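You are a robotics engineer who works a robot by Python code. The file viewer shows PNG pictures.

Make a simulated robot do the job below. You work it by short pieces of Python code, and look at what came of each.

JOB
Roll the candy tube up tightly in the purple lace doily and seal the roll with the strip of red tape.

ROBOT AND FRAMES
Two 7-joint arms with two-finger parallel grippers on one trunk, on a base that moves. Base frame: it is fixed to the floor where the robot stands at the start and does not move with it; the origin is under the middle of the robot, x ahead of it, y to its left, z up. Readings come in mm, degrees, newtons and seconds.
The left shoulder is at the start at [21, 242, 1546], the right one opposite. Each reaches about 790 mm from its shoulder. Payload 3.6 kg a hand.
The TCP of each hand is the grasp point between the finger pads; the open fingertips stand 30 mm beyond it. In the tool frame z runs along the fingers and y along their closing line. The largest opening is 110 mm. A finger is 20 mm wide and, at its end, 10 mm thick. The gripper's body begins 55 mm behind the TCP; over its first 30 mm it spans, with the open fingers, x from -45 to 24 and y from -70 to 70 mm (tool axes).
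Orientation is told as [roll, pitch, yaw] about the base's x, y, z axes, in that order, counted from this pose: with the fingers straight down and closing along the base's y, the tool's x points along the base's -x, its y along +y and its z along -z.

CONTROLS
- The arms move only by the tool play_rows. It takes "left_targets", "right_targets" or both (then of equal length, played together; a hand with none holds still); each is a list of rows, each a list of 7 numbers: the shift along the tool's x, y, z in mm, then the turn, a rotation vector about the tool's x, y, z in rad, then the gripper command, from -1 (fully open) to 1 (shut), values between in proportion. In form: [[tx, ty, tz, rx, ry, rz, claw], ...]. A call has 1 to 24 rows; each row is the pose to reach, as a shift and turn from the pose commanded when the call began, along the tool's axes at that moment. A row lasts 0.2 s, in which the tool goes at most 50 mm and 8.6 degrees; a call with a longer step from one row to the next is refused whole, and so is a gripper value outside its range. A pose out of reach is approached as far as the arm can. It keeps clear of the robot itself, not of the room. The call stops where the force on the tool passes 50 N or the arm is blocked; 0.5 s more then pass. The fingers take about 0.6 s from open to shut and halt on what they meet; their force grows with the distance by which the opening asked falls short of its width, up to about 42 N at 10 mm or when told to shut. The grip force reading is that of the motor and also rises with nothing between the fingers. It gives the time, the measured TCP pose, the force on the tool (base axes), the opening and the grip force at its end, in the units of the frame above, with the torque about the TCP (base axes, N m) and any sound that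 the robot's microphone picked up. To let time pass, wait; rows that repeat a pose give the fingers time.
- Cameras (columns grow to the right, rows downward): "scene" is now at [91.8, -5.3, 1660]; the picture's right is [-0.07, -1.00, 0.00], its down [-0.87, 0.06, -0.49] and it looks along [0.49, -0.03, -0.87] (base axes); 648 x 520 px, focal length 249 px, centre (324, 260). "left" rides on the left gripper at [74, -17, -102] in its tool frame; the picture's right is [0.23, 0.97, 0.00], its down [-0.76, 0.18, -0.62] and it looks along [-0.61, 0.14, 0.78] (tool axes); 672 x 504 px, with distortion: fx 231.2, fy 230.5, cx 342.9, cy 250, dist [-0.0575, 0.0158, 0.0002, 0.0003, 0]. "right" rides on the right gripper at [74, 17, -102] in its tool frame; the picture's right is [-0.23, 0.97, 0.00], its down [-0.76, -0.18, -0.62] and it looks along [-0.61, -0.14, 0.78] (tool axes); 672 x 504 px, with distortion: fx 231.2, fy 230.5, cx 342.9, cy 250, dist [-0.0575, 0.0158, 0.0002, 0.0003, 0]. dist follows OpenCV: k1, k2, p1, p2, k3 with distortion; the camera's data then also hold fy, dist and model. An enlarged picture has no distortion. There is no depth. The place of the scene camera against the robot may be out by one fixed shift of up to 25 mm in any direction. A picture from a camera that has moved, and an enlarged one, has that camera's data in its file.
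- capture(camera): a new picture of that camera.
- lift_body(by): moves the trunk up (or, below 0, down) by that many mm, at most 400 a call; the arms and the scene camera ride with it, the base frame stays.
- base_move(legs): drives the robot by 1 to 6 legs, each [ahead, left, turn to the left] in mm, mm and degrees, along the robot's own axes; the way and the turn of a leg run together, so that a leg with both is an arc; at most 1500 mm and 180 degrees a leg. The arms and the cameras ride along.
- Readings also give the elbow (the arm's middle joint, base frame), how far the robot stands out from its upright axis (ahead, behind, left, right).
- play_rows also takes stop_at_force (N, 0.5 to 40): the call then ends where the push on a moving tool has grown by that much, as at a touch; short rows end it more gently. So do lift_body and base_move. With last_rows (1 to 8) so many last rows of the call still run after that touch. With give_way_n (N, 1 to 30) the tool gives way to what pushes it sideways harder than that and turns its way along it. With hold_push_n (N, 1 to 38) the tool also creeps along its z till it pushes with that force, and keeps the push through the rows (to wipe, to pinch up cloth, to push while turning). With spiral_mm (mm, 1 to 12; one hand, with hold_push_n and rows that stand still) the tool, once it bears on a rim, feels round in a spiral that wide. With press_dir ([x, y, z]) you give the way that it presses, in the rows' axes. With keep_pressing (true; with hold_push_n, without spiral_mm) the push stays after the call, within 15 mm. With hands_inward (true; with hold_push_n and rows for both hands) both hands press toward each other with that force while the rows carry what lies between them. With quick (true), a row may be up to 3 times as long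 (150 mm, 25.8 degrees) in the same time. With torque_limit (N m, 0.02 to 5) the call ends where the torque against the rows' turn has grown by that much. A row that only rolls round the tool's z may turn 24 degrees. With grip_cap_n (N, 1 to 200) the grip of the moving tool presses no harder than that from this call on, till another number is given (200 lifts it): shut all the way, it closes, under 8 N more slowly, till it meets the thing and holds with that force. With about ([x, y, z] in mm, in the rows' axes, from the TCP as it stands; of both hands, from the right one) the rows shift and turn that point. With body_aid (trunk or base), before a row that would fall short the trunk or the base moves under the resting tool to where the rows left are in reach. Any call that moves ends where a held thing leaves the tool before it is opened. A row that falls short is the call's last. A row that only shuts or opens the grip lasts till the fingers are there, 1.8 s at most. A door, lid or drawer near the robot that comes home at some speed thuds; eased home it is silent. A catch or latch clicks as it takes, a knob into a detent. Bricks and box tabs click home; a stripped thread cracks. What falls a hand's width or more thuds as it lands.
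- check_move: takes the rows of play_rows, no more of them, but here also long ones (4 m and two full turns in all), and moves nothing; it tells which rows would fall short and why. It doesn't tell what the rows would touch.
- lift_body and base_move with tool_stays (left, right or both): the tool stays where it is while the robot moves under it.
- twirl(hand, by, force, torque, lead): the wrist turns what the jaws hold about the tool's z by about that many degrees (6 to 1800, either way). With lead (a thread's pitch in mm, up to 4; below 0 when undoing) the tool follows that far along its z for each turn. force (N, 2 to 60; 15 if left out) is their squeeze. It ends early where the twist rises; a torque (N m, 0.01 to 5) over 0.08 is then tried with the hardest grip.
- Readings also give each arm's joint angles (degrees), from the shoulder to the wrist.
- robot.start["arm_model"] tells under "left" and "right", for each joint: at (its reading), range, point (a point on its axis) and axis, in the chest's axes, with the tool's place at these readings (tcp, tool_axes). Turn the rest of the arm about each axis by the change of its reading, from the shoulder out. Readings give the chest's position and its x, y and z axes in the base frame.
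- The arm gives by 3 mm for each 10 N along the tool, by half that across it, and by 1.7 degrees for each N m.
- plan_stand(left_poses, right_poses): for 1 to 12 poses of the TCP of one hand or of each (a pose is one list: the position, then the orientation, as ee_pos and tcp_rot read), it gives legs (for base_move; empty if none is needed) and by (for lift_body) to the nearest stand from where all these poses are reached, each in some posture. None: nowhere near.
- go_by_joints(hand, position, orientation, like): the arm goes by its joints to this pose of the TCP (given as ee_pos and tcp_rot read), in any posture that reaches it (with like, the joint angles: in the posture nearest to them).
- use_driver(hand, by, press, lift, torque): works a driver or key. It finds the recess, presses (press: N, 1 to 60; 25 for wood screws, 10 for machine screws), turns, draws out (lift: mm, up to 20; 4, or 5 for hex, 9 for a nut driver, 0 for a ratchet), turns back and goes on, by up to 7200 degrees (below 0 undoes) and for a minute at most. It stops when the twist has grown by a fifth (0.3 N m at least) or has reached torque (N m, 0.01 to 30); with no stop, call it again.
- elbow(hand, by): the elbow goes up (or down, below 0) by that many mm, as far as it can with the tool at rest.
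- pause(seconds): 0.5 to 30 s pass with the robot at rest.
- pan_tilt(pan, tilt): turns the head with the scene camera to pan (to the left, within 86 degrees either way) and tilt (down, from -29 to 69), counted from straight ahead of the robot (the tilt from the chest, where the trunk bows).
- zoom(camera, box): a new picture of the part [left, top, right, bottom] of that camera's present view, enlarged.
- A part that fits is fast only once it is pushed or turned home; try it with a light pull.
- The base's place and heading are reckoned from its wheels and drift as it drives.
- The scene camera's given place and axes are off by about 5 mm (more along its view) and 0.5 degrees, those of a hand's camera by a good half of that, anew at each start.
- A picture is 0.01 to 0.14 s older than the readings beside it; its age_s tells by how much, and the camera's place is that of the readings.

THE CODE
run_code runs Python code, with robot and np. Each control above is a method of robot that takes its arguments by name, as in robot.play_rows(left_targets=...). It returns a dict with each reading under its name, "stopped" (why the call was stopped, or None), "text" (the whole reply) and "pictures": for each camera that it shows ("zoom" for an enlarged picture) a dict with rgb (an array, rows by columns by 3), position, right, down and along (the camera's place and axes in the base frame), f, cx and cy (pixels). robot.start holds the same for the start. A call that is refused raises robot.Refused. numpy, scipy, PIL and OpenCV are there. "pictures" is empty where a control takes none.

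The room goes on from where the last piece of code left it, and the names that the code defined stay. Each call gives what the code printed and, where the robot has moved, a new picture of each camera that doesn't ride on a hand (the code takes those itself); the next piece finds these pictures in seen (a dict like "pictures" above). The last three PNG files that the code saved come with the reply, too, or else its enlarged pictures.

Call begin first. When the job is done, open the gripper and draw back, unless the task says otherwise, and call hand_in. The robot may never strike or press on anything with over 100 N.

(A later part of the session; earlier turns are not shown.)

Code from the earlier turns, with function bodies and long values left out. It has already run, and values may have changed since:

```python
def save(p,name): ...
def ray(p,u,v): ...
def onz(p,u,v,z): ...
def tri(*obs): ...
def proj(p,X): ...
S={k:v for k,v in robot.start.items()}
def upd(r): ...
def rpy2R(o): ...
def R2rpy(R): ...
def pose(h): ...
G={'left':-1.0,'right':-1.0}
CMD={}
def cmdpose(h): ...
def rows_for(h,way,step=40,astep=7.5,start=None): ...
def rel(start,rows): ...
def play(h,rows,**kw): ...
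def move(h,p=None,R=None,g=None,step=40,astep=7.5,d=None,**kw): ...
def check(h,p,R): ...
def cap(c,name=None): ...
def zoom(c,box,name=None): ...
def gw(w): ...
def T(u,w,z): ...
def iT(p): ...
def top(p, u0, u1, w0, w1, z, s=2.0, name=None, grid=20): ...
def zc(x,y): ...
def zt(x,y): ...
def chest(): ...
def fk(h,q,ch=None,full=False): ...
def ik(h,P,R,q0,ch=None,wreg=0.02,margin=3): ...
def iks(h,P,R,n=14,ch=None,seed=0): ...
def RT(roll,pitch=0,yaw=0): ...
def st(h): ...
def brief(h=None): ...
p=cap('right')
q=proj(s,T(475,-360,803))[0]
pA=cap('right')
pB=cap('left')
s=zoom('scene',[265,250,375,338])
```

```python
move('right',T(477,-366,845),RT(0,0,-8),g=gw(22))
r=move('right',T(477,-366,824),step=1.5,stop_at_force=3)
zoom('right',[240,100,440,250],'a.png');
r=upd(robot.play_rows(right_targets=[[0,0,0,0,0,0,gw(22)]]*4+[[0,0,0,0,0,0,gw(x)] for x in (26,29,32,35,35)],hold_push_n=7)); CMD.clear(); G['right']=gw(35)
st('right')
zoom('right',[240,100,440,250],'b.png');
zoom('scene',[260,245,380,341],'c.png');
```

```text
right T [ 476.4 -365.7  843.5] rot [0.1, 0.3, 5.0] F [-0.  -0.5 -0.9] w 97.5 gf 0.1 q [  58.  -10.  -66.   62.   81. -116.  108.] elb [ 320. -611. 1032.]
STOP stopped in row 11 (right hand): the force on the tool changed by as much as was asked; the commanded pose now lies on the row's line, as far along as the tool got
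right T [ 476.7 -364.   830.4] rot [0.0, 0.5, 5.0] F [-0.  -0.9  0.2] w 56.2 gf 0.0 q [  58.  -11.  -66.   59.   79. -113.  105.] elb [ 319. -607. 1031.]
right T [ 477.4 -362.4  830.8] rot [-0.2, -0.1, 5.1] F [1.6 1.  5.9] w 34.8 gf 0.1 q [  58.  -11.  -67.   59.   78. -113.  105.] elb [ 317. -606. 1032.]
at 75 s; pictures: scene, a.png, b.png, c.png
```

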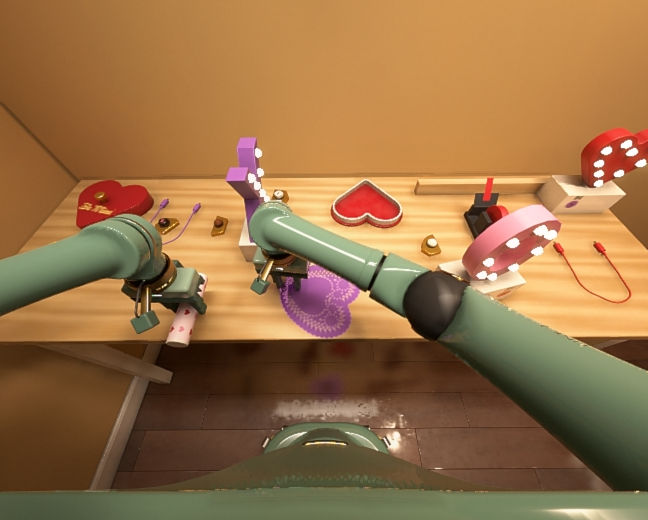

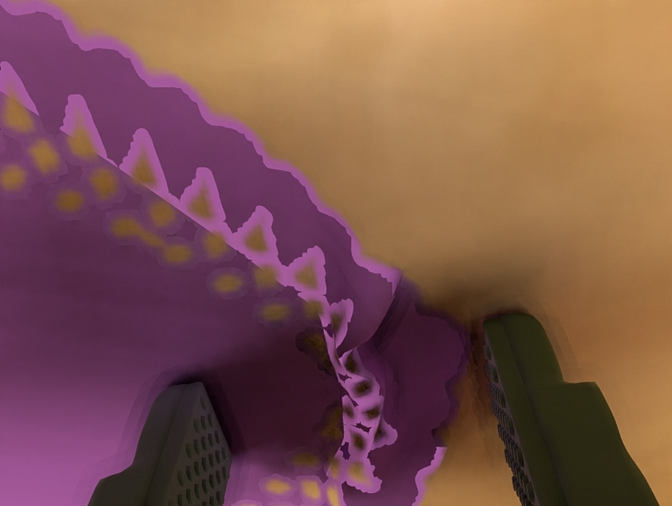

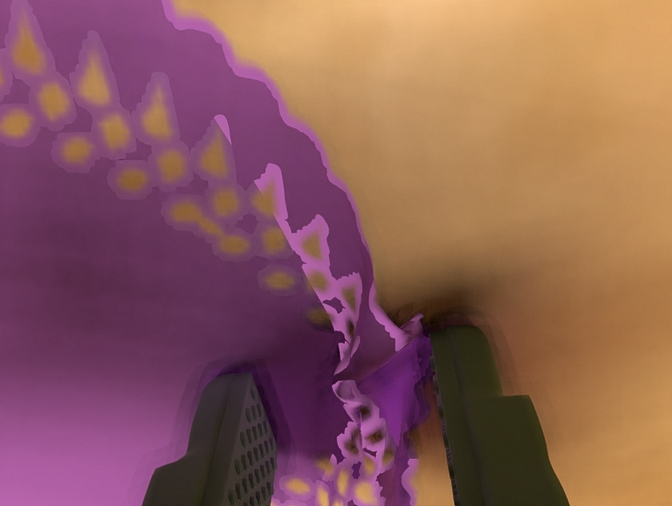

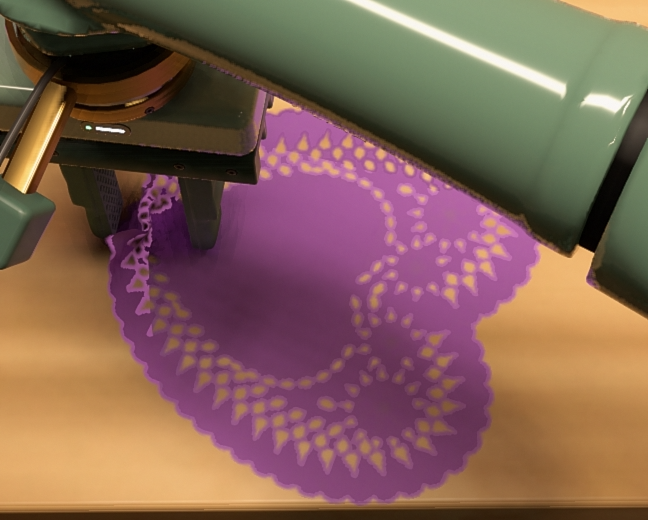

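```python
def grip(h,w,cap_n=None):
    kw={} if cap_n is None else {'grip_cap_n':cap_n}
    g=1.0 if w<=0 else gw(w)
    r=upd(robot.play_rows(**{h+'_targets':[[0,0,0,0,0,0,g]]},**kw)); G[h]=g
    for i in range(3):
        if w<=0 or abs(S[h+'_grip_width']-w)<2 or S[h+'_grip_force']>4: break
        r=upd(robot.play_rows(**{h+'_targets':[[0,0,0,0,0,0,g]]*3}))
    st(h); return r
grip('right',46,200)
move('right',T(477,-366,860),step=10)
grip('right',110)
move('right',T(480,-400,875),RT(0))
pA=cap('right')
q=proj(pA,T(475,-355,803))[0]
zoom('right',[q[0]-75,q[1]-60,q[0]+55,q[1]+40],'a.png');
s=cap('left'); q=proj(s,T(475,-360,803))[0]
zoom('left',[max(0,q[0]-70),q[1]-60,q[0]+60,q[1]+40],'b.png');
s=zoom('scene',[265,250,375,338])
top(s,330,580,-570,-310,801,3,'c.png');
```

```text
right T [ 477.6 -362.5  830.8] rot [0.0, 0.1, 5.1] F [-0.2 -0.4  1.7] w 45.8 gf 0.1 q [  58.  -11.  -67.   59.   78. -113.  105.] elb [ 318. -605. 1034.]
right T [ 477.7 -368.5  857.6] rot [0.1, 0.0, 5.1] F [ 0.2  0.6 -1.6] w 45.9 gf 0.0 q [  59.  -10.  -65.   64.   83. -119.  110.] elb [ 326. -614. 1034.]
right T [ 477.8 -368.9  857.7] rot [0.0, 0.1, 5.1] F [-0.1  0.7  1.1] w 109.8 gf 0.1 q [  59.  -10.  -65.   64.   83. -120.  110.] elb [ 326. -614. 1034.]
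right T [ 479.6 -401.2  871.9] rot [0.3, -0.1, 12.7] F [ 1.1 -0.6  0. ] w 109.8 gf 0.0 q [  59.   -3.  -64.   73.   88. -124.  106.] elb [ 327. -648. 1032.]
at 79 s; pictures: scene, a.png, b.png, c.png
```

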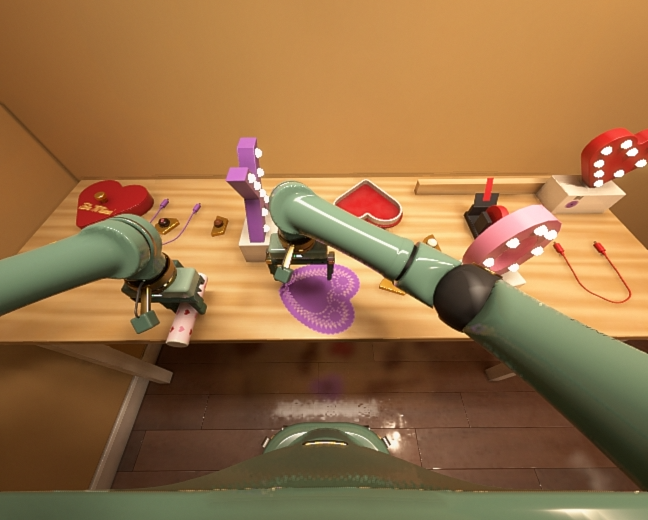

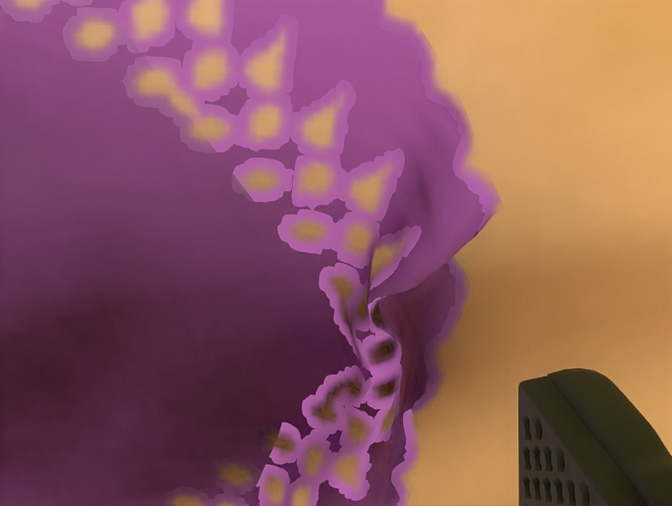

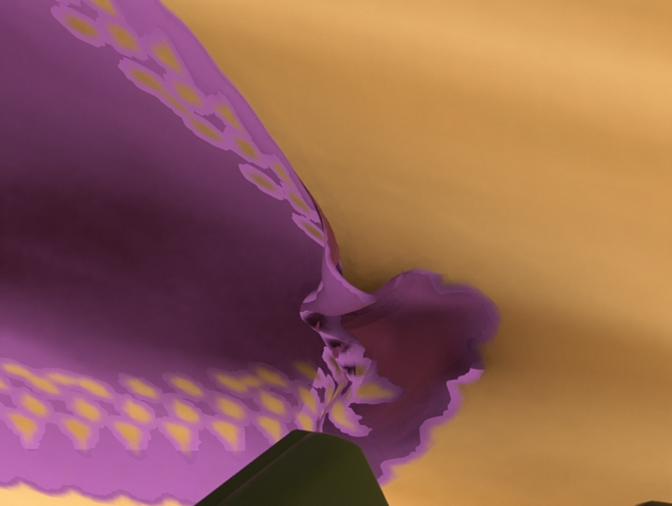

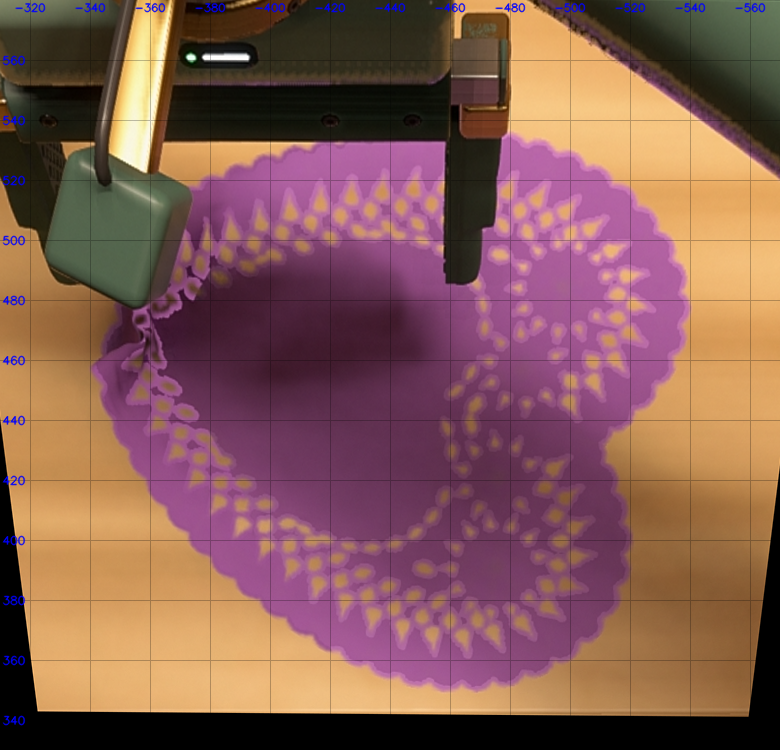

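```python
pA=cap('right');q=proj(pA,T(475,-355,803))[0]
zA=zoom('right',[q[0]-75,q[1]-60,q[0]+55,q[1]+40]);
s=cap('left'); q=proj(s,T(475,-360,803))[0]
zB=zoom('left',[max(0,q[0]-70),q[1]-60,q[0]+60,q[1]+40]);
print('tip on table, left cam',iT(onz(zB,499,315,800.5)),iT(onz(zB,420,270,800.5)),iT(onz(zB,480,368,800.5)))
print('right cam edge',iT(onz(zA,468,290,800.5)),iT(onz(zA,440,390,800.5)))
for n,a,b in[('fold',(500,207),(375,299)),('ridge',(382,350),(345,347)),('ridge2',(372,300),(305,312))]:
    X,e=tri((zA,*a),(zB,*b));print(n,iT(X).round(1),e)
move('right',T(480,-345,875),RT(0))
pA=cap('right');q=proj(pA,T(475,-355,803))[0]
zC=zoom('right',[q[0]-65,q[1]-60,q[0]+65,q[1]+40],'a.png');
top(zC,420,540,-420,-300,801,6,'b.png',grid=10);
```

```text
tip on table, left cam [ 473.79531984 -337.17827513  800.5       ] [ 466.12805112 -348.94251467  800.5       ] [ 488.51115605 -344.65335638  800.5       ]
right cam edge [ 476.36127006 -341.17671621  800.5       ] [ 491.71900466 -346.08148747  800.5       ]
fold [ 458.8 -341.5  819.7] [0.2, 0.2]
ridge [ 477.2 -356.9  813.2] [0.0, 0.0]
ridge2 [ 468.2 -358.3  815.9] [0.2, 0.2]
right T [ 479.1 -344.2  872.7] rot [0.1, 0.1, 12.8] F [-0.4 -0.1 -0.2] w 109.8 gf 0.0 q [  61.  -14.  -65.   60.   83. -119.  103.] elb [ 322. -592. 1053.]
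at 80 s; pictures: scene, a.png, b.png
```

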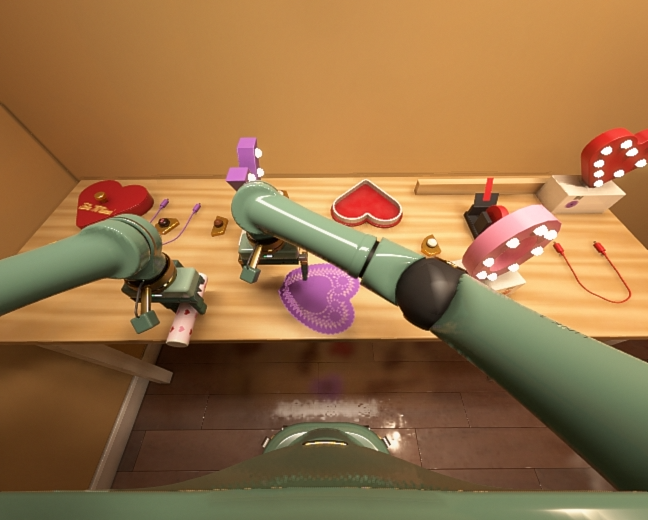

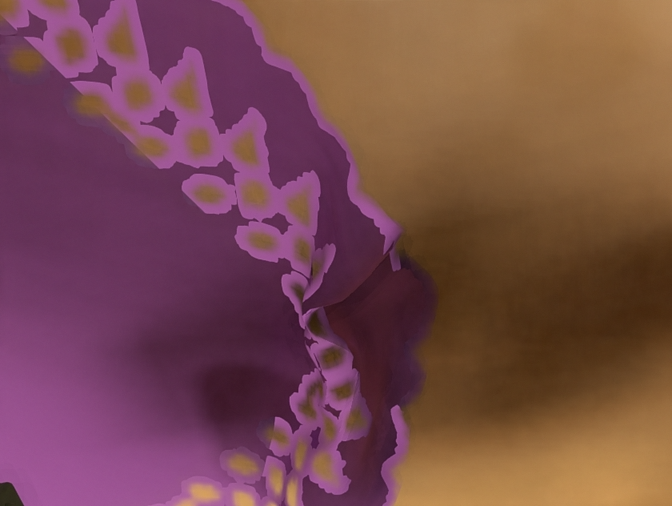

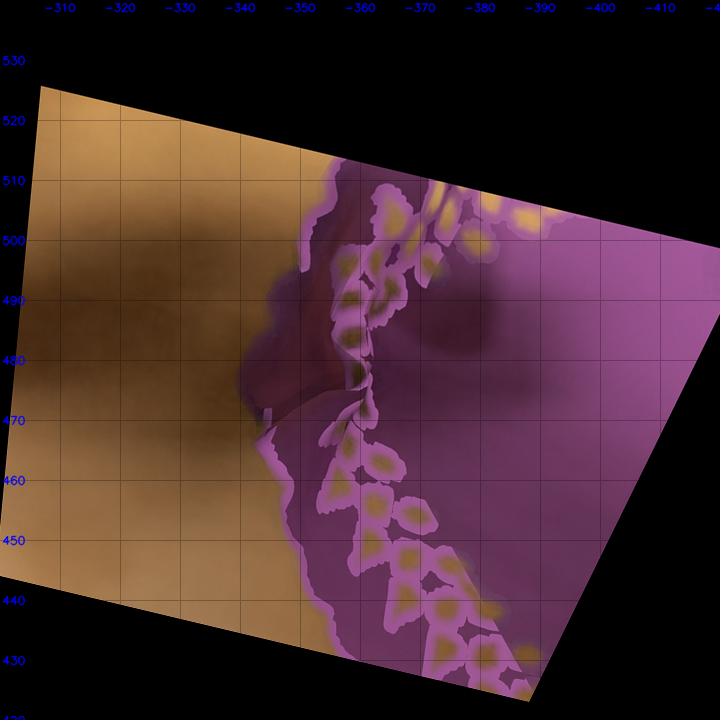

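```python
grip('right',26)
move('right',T(481,-360,853),RT(0,0,-5),step=15)
move('right',T(481,-360,852),RT(0,0,-5))
zoom('right',[240,100,440,250],'a.png');
r=move('right',T(481,-360,824),step=1.5,stop_at_force=3)
zoom('right',[240,100,440,250],'b.png');
```

```text
right T [ 478.9 -343.7  872.4] rot [0.1, 0.1, 12.8] F [-1.1 -0.2  0.3] w 26.2 gf 0.0 q [  61.  -14.  -65.   59.   83. -119.  102.] elb [ 327. -589. 1049.]
right T [ 479.8 -360.   849.3] rot [0.0, 0.2, 8.0] F [-0.2  0.4 -0.4] w 26.2 gf 0.1 q [  59.  -12.  -65.   60.   81. -116.  104.] elb [ 326. -606. 1039.]
right T [ 481.8 -359.9  849.5] rot [0.0, 0.2, 8.0] F [-0.2  0.3  0.5] w 26.2 gf 0.0 q [  59.  -12.  -65.   60.   81. -116.  104.] elb [ 326. -606. 1039.]
STOP stopped in row 15 (right hand): the force on the tool changed by as much as was asked; the commanded pose now lies on the row's line, as far along as the tool got
right T [ 481.  -359.4  831.4] rot [0.0, 0.2, 8.0] F [ 0.4 -0.5  1.5] w 26.2 gf 0.1 q [  58.  -12.  -66.   57.   78. -112.  101.] elb [ 319. -599. 1038.]
at 86 s; pictures: scene, a.png, b.png
```

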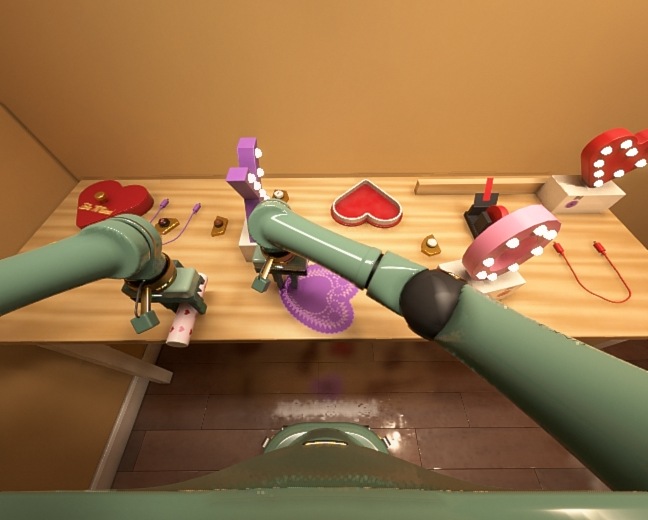

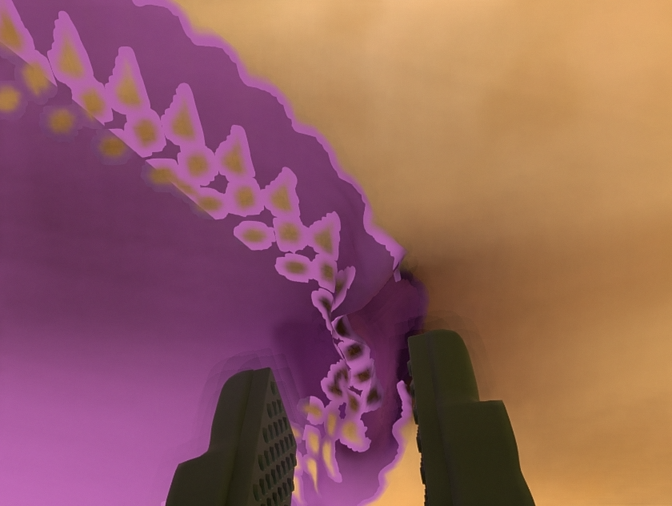

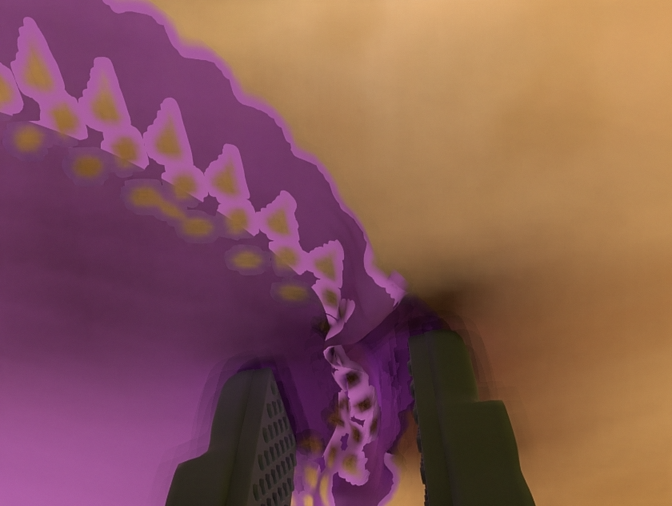

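```python
r=upd(robot.play_rows(right_targets=[[0,0,0,0,0,0,gw(26)]]*4+[[0,0,0,0,0,0,gw(x)] for x in (30,34,38,42,46,46)],hold_push_n=7)); CMD.clear(); G['right']=gw(46)
st('right')
zoom('right',[240,100,440,250],'b.png');
zoom('scene',[260,245,380,341],'c.png');
```

```text
right T [ 480.6 -359.4  831.2] rot [-0.1, -0.1, 8.2] F [-1.6  1.4  6.8] w 45.9 gf 0.1 q [  58.  -12.  -66.   57.   77. -112.  101.] elb [ 318. -600. 1034.]
at 93 s; pictures: scene, b.png, c.png
```

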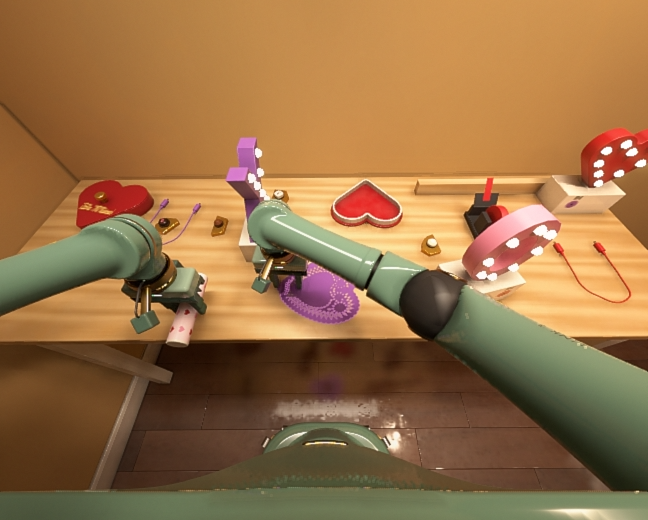

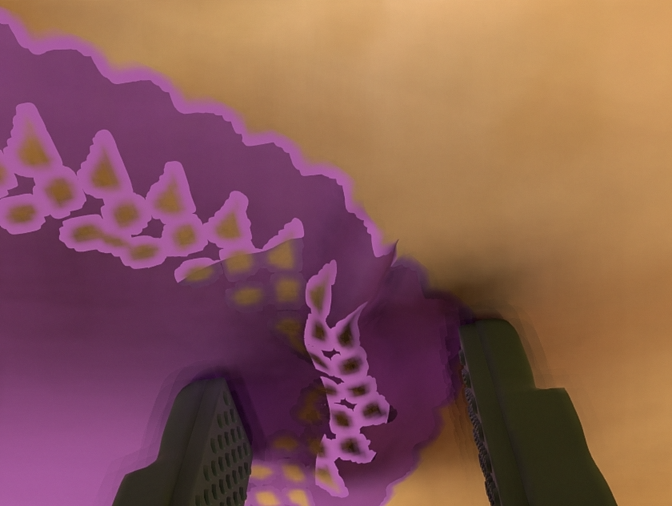

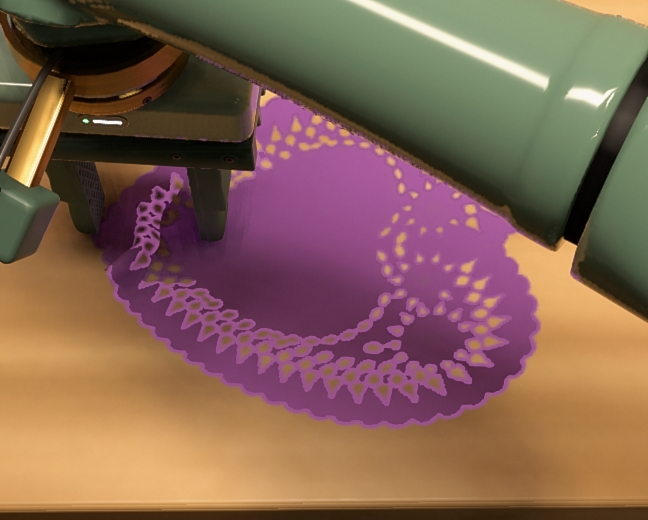

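```python
move('right',T(481,-360,860),step=8)
grip('right',110)
move('right',T(480,-385,875),RT(0))
def looktip(P=T(475,-355,803)):
    global zA,zB,zS
    pA=cap('right');q=proj(pA,P)[0]
    zA=zoom('right',[q[0]-75,q[1]-60,q[0]+55,q[1]+40],'a.png');
    s=cap('left'); q=proj(s,P)[0]
    zB=zoom('left',[max(0,q[0]-90),q[1]-70,q[0]+60,q[1]+45],'b.png');
    zS=zoom('scene',[265,250,375,338],'c.png')
looktip()
```

```text
off by 4.5
right T [ 482.4 -361.9  856.1] rot [0.0, -0.1, 8.1] F [-0.1  0.9 -0.6] w 46.4 gf 0.0 q [  59.  -11.  -65.   61.   81. -118.  105.] elb [ 323. -602. 1040.]
right T [ 482.2 -362.2  856.2] rot [-0.1, 0.0, 8.1] F [ 0.3  0.4 -0.2] w 110.4 gf 0.1 q [  59.  -11.  -65.   61.   82. -118.  105.] elb [ 323. -602. 1040.]
right T [ 479.6 -386.5  873.4] rot [0.5, 0.0, 12.5] F [-0.9 -0.2 -0.3] w 110.4 gf 0.1 q [  59.   -6.  -64.   70.   86. -124.  106.] elb [ 327. -635. 1035.]
at 96 s; pictures: scene, a.png, b.png, c.png
```

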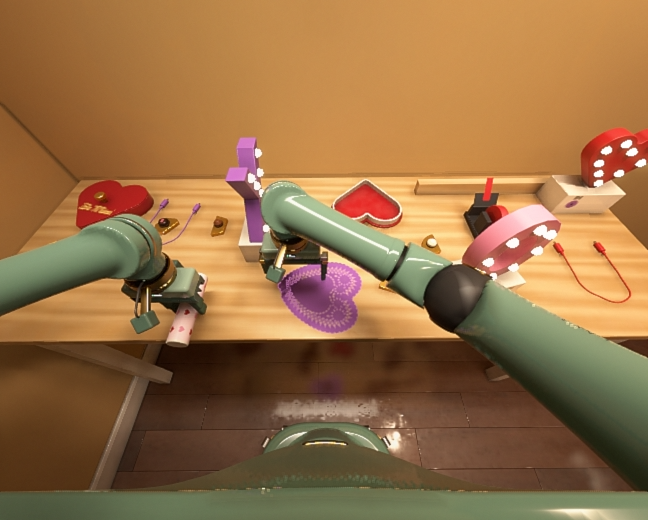

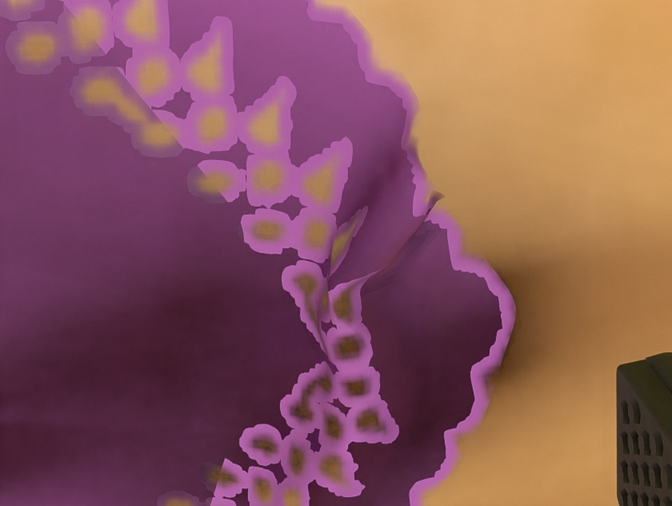

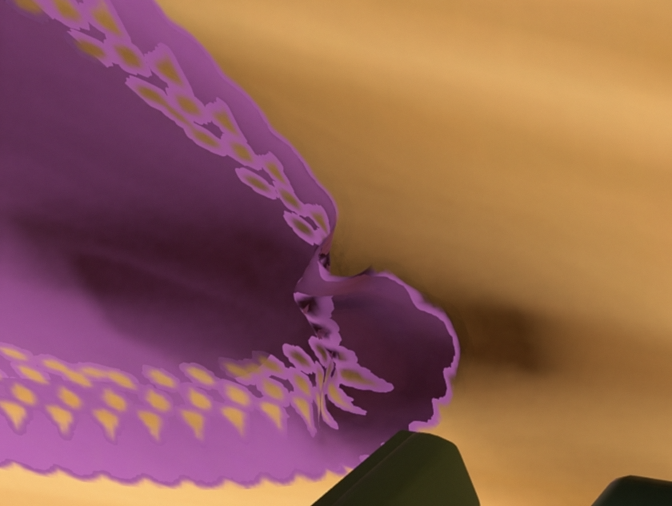

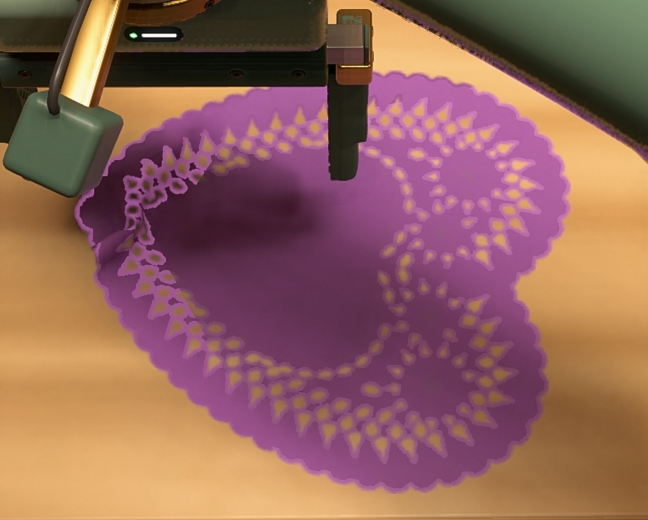

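```python
for n,a,b in[('tip',(514,322),(459,352)),('ridge',(350,347),(322,330)),('fold',(441,197),(370,271))]:
    X,e=tri((zA,*a),(zB,*b));print(n,iT(X).round(1),e)
grip('right',0)
move('right',T(470,-356,856),RT(0,0,-10),step=15)
r=move('right',T(470,-356,824),step=2,stop_at_force=4)
r=upd(robot.play_rows(right_targets=[[0,0,0,0,0,0,1]]*5,hold_push_n=15)); CMD.clear()
st('right')
zoom('right',[240,100,440,250],'a.png');
zoom('scene',[260,245,380,341],'c.png');
```

```text
tip [ 476.8 -337.6  813.3] [0.9, 0.9]
ridge [ 474.1 -361.5  815.9] [0.5, 0.5]
fold [ 456.3 -346.5  815.8] [0.5, 0.5]
right T [ 479.3 -386.6  873.2] rot [0.4, 0.3, 12.6] F [-0.1 -0.5  0. ] w 0.0 gf 32.1 q [  59.   -6.  -64.   70.   87. -124.  106.] elb [ 328. -628. 1032.]
off by 4.9
right T [ 472.1 -359.4  853.3] rot [0.0, 0.5, 2.9] F [-0.5  0.1 -1. ] w 0.0 gf 32.1 q [  58.  -11.  -65.   63.   82. -119.  112.] elb [ 319. -604. 1034.]
STOP stopped in row 13 (right hand): the force on the tool changed by as much as was asked; the commanded pose now lies on the row's line, as far along as the tool got
right T [ 471.5 -356.2  832.5] rot [0.1, 0.5, 3.0] F [-1.6 -0.   1.9] w 0.0 gf 32.8 q [  57.  -12.  -66.   59.   78. -113.  108.] elb [ 313. -598. 1029.]
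right T [ 471.2 -356.   832.4] rot [0.1, 0.2, 3.0] F [-1.  -3.4 13.5] w 0.0 gf 32.4 q [  57.  -12.  -66.   59.   77. -113.  108.] elb [ 313. -598. 1029.]
at 102 s; pictures: scene, a.png, c.png
```

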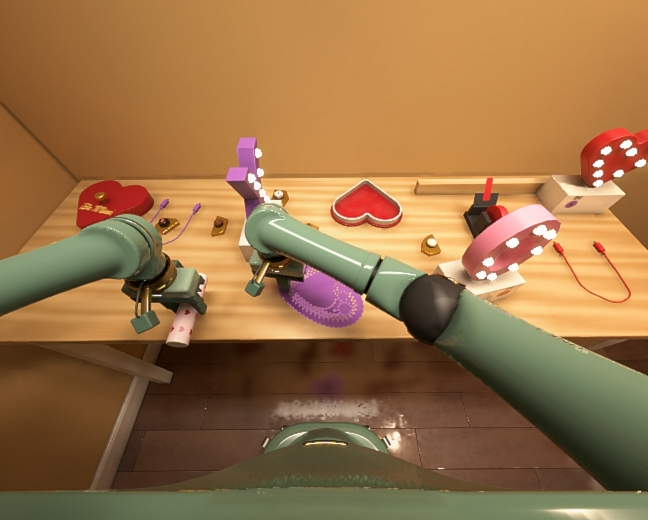

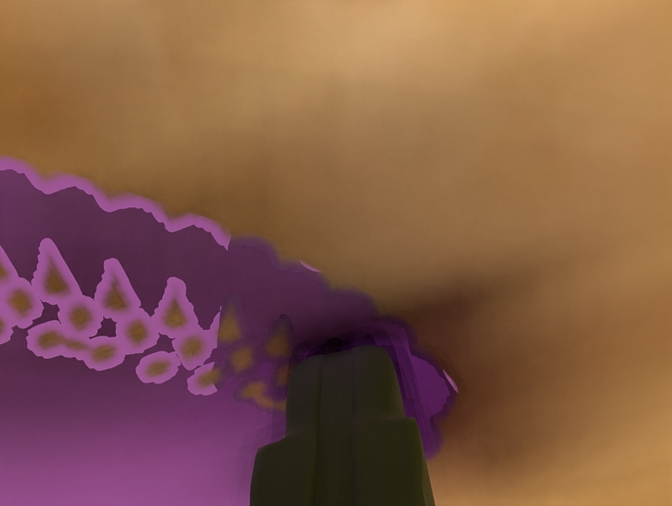

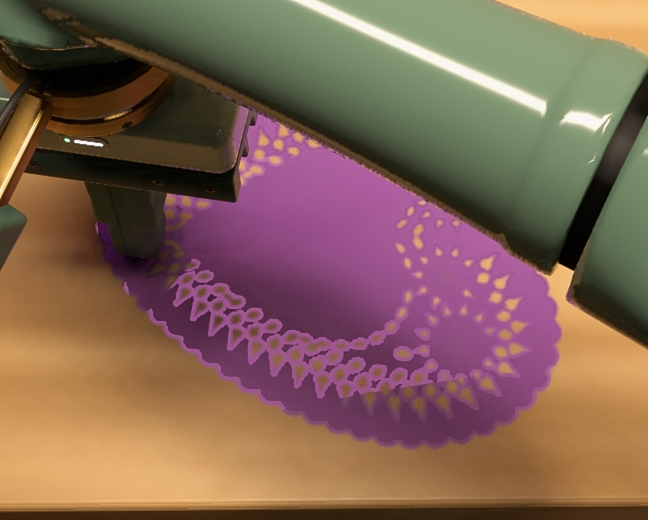

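```python
move('right',T(471,-356,862),step=6)
grip('right',110)
move('right',T(480,-385,875),RT(0))
looktip()
```

```text
off by 6.8
right T [ 471.3 -356.1  855.2] rot [0.1, 0.6, 2.9] F [ 0.5 -0.4  0.1] w 0.0 gf 32.8 q [  58.  -12.  -64.   63.   81. -119.  112.] elb [ 319. -606. 1035.]
right T [ 470.9 -356.5  854.7] rot [0.0, 0.3, 2.6] F [ 0.9 -0.3 -0.1] w 109.8 gf 0.0 q [  58.  -12.  -65.   63.   81. -119.  113.] elb [ 315. -603. 1032.]
off by 7.2
right T [ 481.2 -386.5  868.1] rot [0.3, 0.2, 13.0] F [-1.1 -0.2  0.1] w 109.8 gf 0.1 q [  58.   -6.  -64.   69.   85. -123.  104.] elb [ 326. -629. 1031.]
at 106 s; pictures: scene, a.png, b.png, c.png
```

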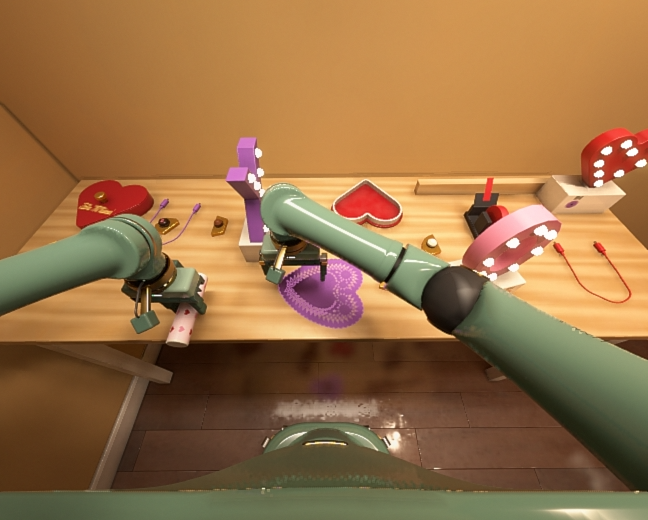

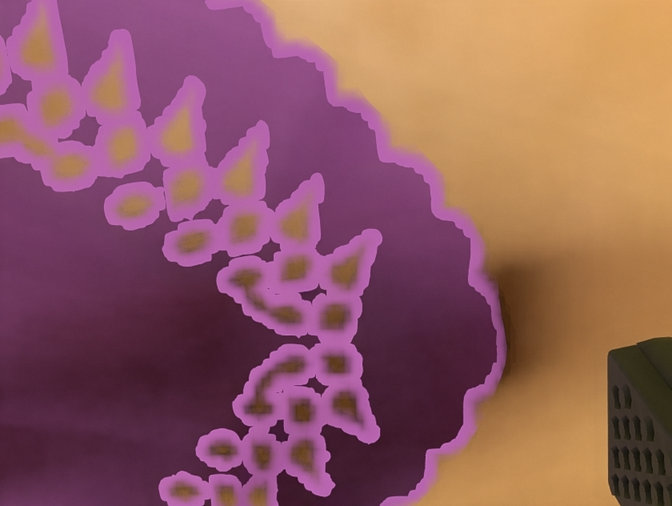

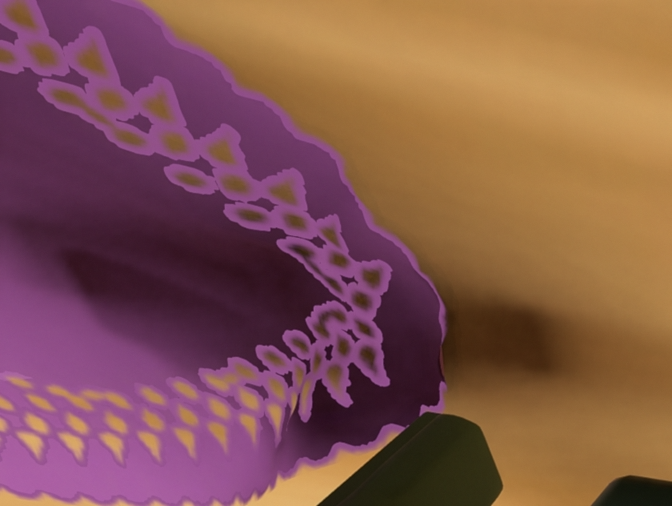

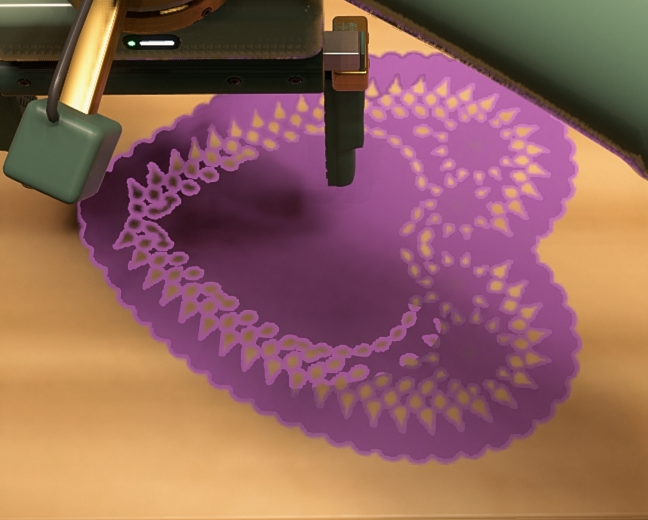

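```python
def sync(h=None):
    for k in ([h] if h else ['left','right']): CMD.pop(k,None)
sync()
for n,a,b in[('tip',(505,350),(443,350)),('mid',(338,343),(352,325))]:
    X,e=tri((zA,*a),(zB,*b));print(n,iT(X).round(1),e)
c,Rc=chest()
def solve(h,P,R,ch=None,q0s=None):
    best=None
    for q0 in (q0s or [[30,15,-20,80,70,-120,70],[30,25,-20,80,110,-80,100],[30,15,-20,100,20,-80,30]]):
        q,e=ik(h,P,R,q0,ch)
        if q[5]<0 and (best is None or e<best[1]-.5): best=(q,e)
        if best and best[1]<.5: break
    return best
for du,dw,dz in[(0,200,0),(0,280,0),(-40,280,0),(0,280,50)]:
    ch=(c+T(du,dw,dz),Rc); print('--',du,dw,dz)
    for nm,h,P,R in [('scoop','right',T(330,-390,810),RT(0,-50)),('r+45','right',T(425,-360,830),RT(45)),('r0','right',T(425,-330,850),RT(0)),('r-35','right',T(425,-300,840),RT(-35)),('r-55','right',T(425,-300,860),RT(-55)),('r-50 end','right',T(440,-220,860),RT(-50)),
       ('Lchock','left',T(340,-290,825),RT(-20,-50)),('Lpin','left',T(425,-220,825),RT(-45)),('Lv','left',T(425,-330,835),RT(0))]:
        b=solve(h,P,R,ch)
        print(nm,b[0].round(0),round(b[1],1),iT(fk(h,b[0],ch,True)[2][3]).round()) if b else print(nm,None)
```

```text
tip [ 478.4 -340.3  814. ] [2.5, 2.5]
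mid [ 477.  -362.4  808.4] [0.3, 0.3]
-- 0 200 0
scoop [  2.  37. -62. 128. -10. -88.  99.] 0.0 [  67. -654.  949.]
r+45 [  14.   12.  -11.  101.   94. -113.   57.] 0.0 [ 145. -550.  915.]
r0 [  36.   13.  -47.  103.   91. -146.  112.] 0.0 [ 247. -542.  956.]
r-35 [  70.   -0.  -97.   77.  118. -147.  140.] 0.0 [ 355. -462. 1069.]
r-55 [  82.  -17. -124.   61.  142. -146.  140.] 0.0 [ 359. -380. 1124.]
r-50 end [  71.  -20. -101.   51.  129. -161.  145.] 23.4 [ 333. -358. 1085.]
Lchock [ 12.  12. -74. 112. -11. -90. 113.] 0.0 [122.  30. 906.]
Lpin [  15.    4.  -18.   99.   82. -106.   58.] 0.0 [155.   7. 910.]
Lv [  39.  -14.  -50.   76.   67. -135.  105.] 0.0 [ 255. -102.  971.]
-- 0 280 0
scoop [-11.  48. -45. 131. -12. -72.  94.] 0.0 [  28. -626.  995.]
r+45 [  13.   19.   -3.   99.  105. -117.   53.] 0.0 [ 139. -512.  925.]
r0 [  33.   25.  -42.  109.   93. -142.  104.] 0.0 [ 226. -526.  964.]
r-35 [  19.  -18.  -23.   91.   22. -161.   79.] 0.0 [ 165. -303.  933.]
r-55 [  86.   -2. -125.   79.  136. -141.  141.] 0.0 [ 382. -374. 1139.]
r-50 end [  80.  -12. -117.   62.  135. -146.  138.] 0.0 [ 363. -319. 1117.]
Lchock [ 19.  -2. -80.  98.  -8. -94. 120.] 0.0 [152.  37. 911.]
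Lpin [ 18.  -4. -26.  93.  72. -99.  60.] 0.0 [169.  42. 915.]
Lv [  64.  -20.  -84.   54.   87. -103.  106.] 0.3 [ 322.  -62. 1064.]
-- -40 280 0
scoop [ -8.  42. -39. 128.  -5. -69.  84.] 0.0 [  -4. -606.  975.]
r+45 [  21.   17.   -4.   89.  103. -119.   51.] 0.0 [ 137. -500.  932.]
r0 [  35.   19.  -36.  100.   90. -144.   96.] 0.0 [ 201. -496.  961.]
r-35 [  27.  -16.  -23.   81.   30. -161.   83.] 0.0 [ 169. -316.  945.]
r-55 [  82.   -2. -119.   69.  132. -146.  136.] 0.0 [ 337. -373. 1123.]
r-50 end [  73.  -14. -102.   48.  124. -158.  134.] 0.0 [ 308. -310. 1087.]
Lchock [ 22.  -2. -76.  95.  -7. -89. 116.] 0.0 [129.  33. 916.]
Lpin [ 25.  -5. -23.  84.  73. -98.  56.] 0.0 [163.  33. 928.]
Lv [ 70. -20. -90.  47.  93. -93.  98.] 10.7 [ 296.  -62. 1088.]
-- 0 280 50
scoop [ -7.  46. -51. 120. -19. -66. 100.] 0.0 [  38. -618. 1035.]
r+45 [  12.   15.   -1.   90.   98. -114.   42.] 0.0 [ 136. -488.  967.]
r0 [  21.   14.  -29.  103.   73. -139.   85.] 0.0 [ 180. -470.  975.]
r-35 [  22.   -9.  -32.   83.   36. -157.   90.] 0.0 [ 181. -346.  976.]
r-55 [  23.  -17.  -30.   70.   14. -161.   90.] 0.0 [ 184. -303.  989.]
r-50 end [  66.  -13. -103.   51.  117. -153.  136.] 0.0 [ 331. -313. 1104.]
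Lchock [ 19.  -1. -82.  88. -13. -86. 125.] 0.0 [152.  37. 961.]
Lpin [ 17.  -4. -25.  84.  68. -90.  49.] 0.0 [164.  40. 964.]
Lv [ 62. -20. -90.  49.  84. -91. 100.] 7.9 [ 314.  -62. 1102.]
at 106 s; pictures: none, as the robot has not moved
```

```python
move('right',T(420,-560,900),RT(0,-10))
move('left',T(400,-230,900),RT(0,-10))
r=upd(robot.lift_body(by=30)); sync()
r=upd(robot.base_move(legs=[[0,230,0]])); sync(); print(r['stopped'],S['robot x, y, heading'],iT(S['chest position'])); brief()
move('right',T(450,-440,900),RT(0))
r=upd(robot.pan_tilt(pan=-18,tilt=58))
p=cap('right','a.png')
top(p,320,600,-620,-280,800,2.5,'b.png');
```

```text
off by 4.7
right T [ 416.8 -556.8  898.6] rot [-0.1, -10.5, 12.8] F [ 0.7  1.  -0.5] w 109.8 gf 0.0 q [  51.   29.  -64.  119.   92. -132.  120.] elb [ 282. -818. 1015.]
left T [ 399.7 -231.9  898.5] rot [0.3, -10.3, 13.0] F [-0.2 -0.1 -1.4] w 38.9 gf 10.0 q [  56.   55.  -71.  129.   88. -108.  105.] elb [ 243.   31. 1087.]
None [63.5, -202.1, 12.7] [  53.14414388 -214.34857119 1246.3       ]
left T [401.    4.8 929.1] rot [0.2, -10.2, 13.1] F [ 0.3  0.2 -1.6] w 38.9 gf 10.3 q [  58.   55.  -74.  127.   88. -105.  103.] elb [ 241.  264. 1127.]
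right T [ 417.7 -325.   929.3] rot [-0.3, -10.4, 12.9] F [-0.3 -0.7 -0.5] w 109.8 gf 0.0 q [  70.   34.  -86.  117.   91. -108.  118.] elb [ 318. -606. 1128.]
off by 4.3
right T [ 445.9 -440.6  898.9] rot [0.0, 0.1, 13.1] F [-0.4 -0.3  0.1] w 109.8 gf 0.1 q [  66.   48.  -81.  106.   99. -100.   89.] elb [ 275. -670. 1136.]
at 114 s; pictures: scene, a.png, b.png
```

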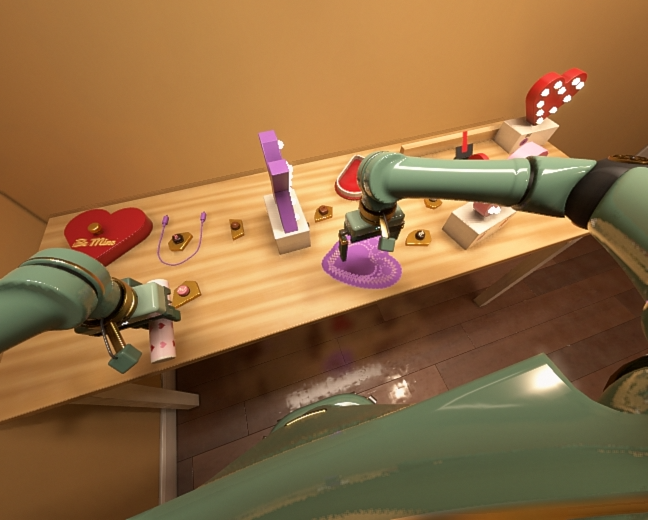

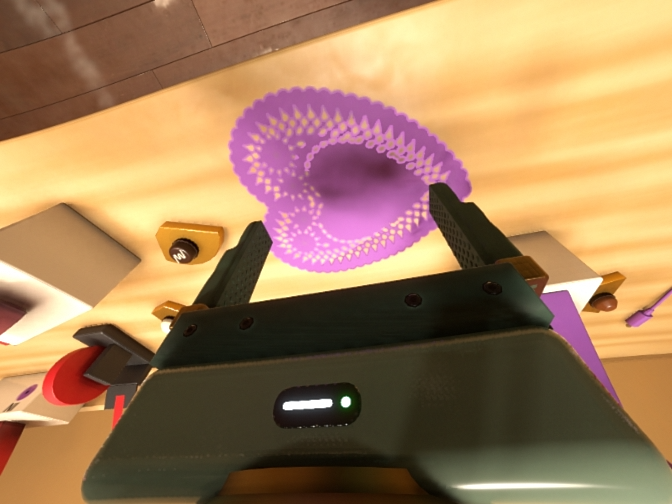

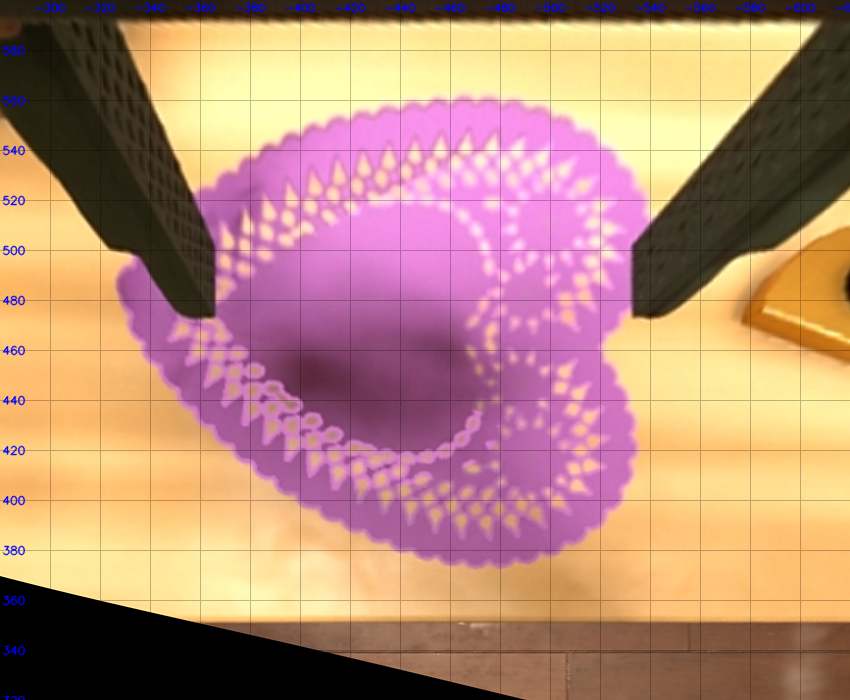

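```python
sync()
grip('right',60)
move('right',T(467,-460,850),RT(0,0,-4.5),step=20); sync()
move('right',T(467,-460,845),RT(0,0,-4.5))
r=move('right',T(467,-460,824),step=2,stop_at_force=2.5)
p0,R_=pose('right'); sync()
rows=rows_for('right',[(T(424,-405,p0[2]),RT(0),G['right'])],step=5)
rows=[(p0,R_,G['right'])]*3+rows
play('right',rows,hold_push_n=3); st('right')
p=cap('right','a.png')
top(p,300,580,-560,-220,800,2.5,'b.png');
```

```text
right T [ 447.3 -441.5  899.1] rot [-0.1, 0.1, 13.1] F [-0.3 -0.9  0.6] w 59.7 gf 0.1 q [  67.   48.  -81.  106.   99. -100.   89.] elb [ 273. -668. 1136.]
right T [ 467.8 -460.2  851.1] rot [0.1, 0.1, 8.2] F [ 0.1  0.5 -0.4] w 59.7 gf 0.1 q [ 62.  45. -80.  96.  92. -93.  83.] elb [ 269. -658. 1115.]
right T [ 466.6 -458.8  843.6] rot [0.1, 0.0, 8.3] F [ 0.2 -0.8 -0.1] w 59.7 gf 0.1 q [ 61.  45. -80.  95.  91. -92.  83.] elb [ 270. -658. 1112.]
STOP stopped in row 10 (right hand): the force on the tool changed by as much as was asked; the commanded pose now lies on the row's line, as far along as the tool got
right T [ 466.8 -458.3  830.6] rot [0.0, -0.1, 8.4] F [0.4 0.7 1.5] w 59.7 gf 0.3 q [ 60.  44. -80.  93.  90. -90.  81.] elb [ 269. -657. 1107.]
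right T [ 425.5 -405.5  830.1] rot [0.0, -0.1, 13.0] F [0.8 0.  4.9] w 59.7 gf 0.0 q [ 58.  41. -84. 103.  86. -94.  91.] elb [ 272. -643. 1095.]
at 122 s; pictures: scene, a.png, b.png
```

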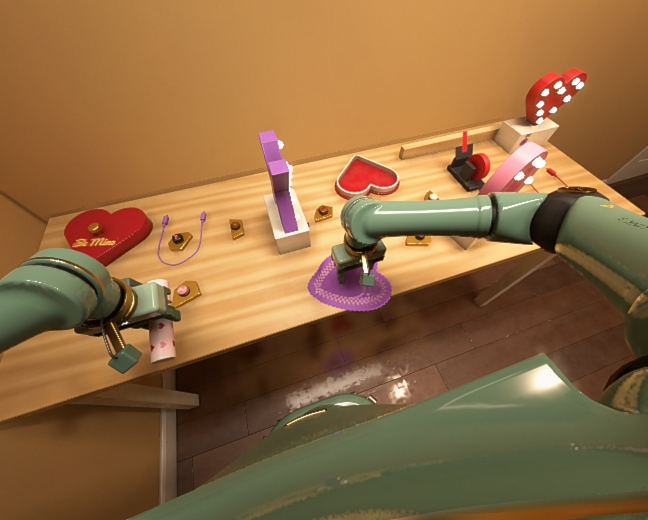

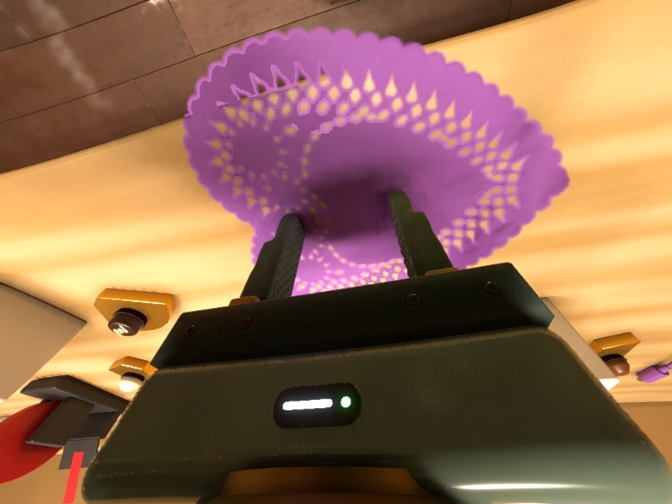

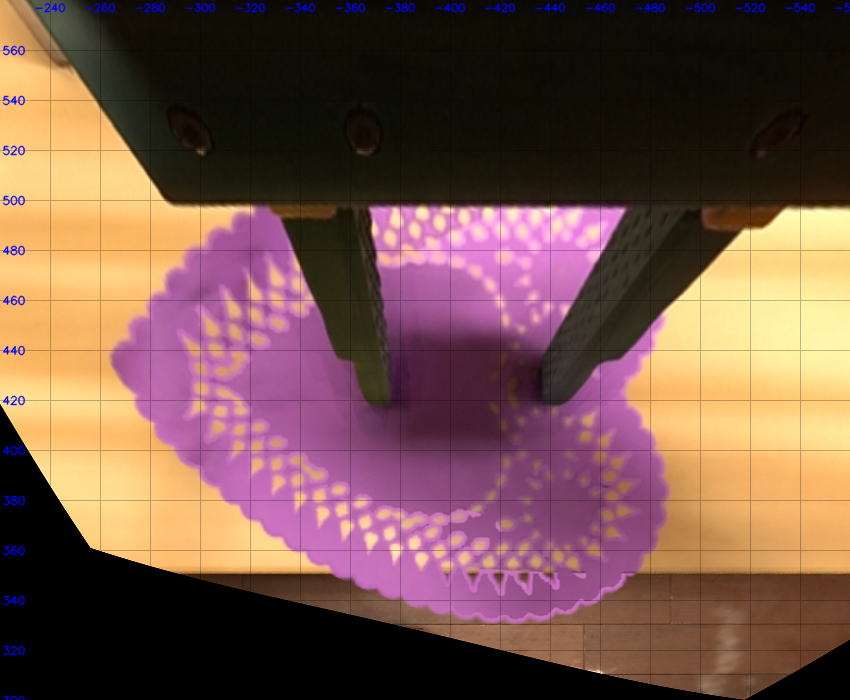

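```python
sync()
move('right',d=[0,0,35],step=8); sync()
move('right',T(400,-400,915),RT(0),g=gw(110)); sync()
p=cap('right','a.png')
top(p,300,580,-560,-220,800,2.5,'b.png');
```

```text
right T [ 426.2 -406.2  863.5] rot [0.0, 0.0, 13.0] F [-0.6  0.8 -0.5] w 59.7 gf 0.0 q [ 62.  43. -83. 107.  92. -98.  94.] elb [ 280. -649. 1110.]
right T [ 397.4 -398.4  916.7] rot [0.1, -0.1, 13.3] F [ 0.   0.5 -0.3] w 109.9 gf 0.0 q [  68.   46.  -84.  118.   99. -104.  104.] elb [ 281. -664. 1137.]
at 125 s; pictures: scene, a.png, b.png
```

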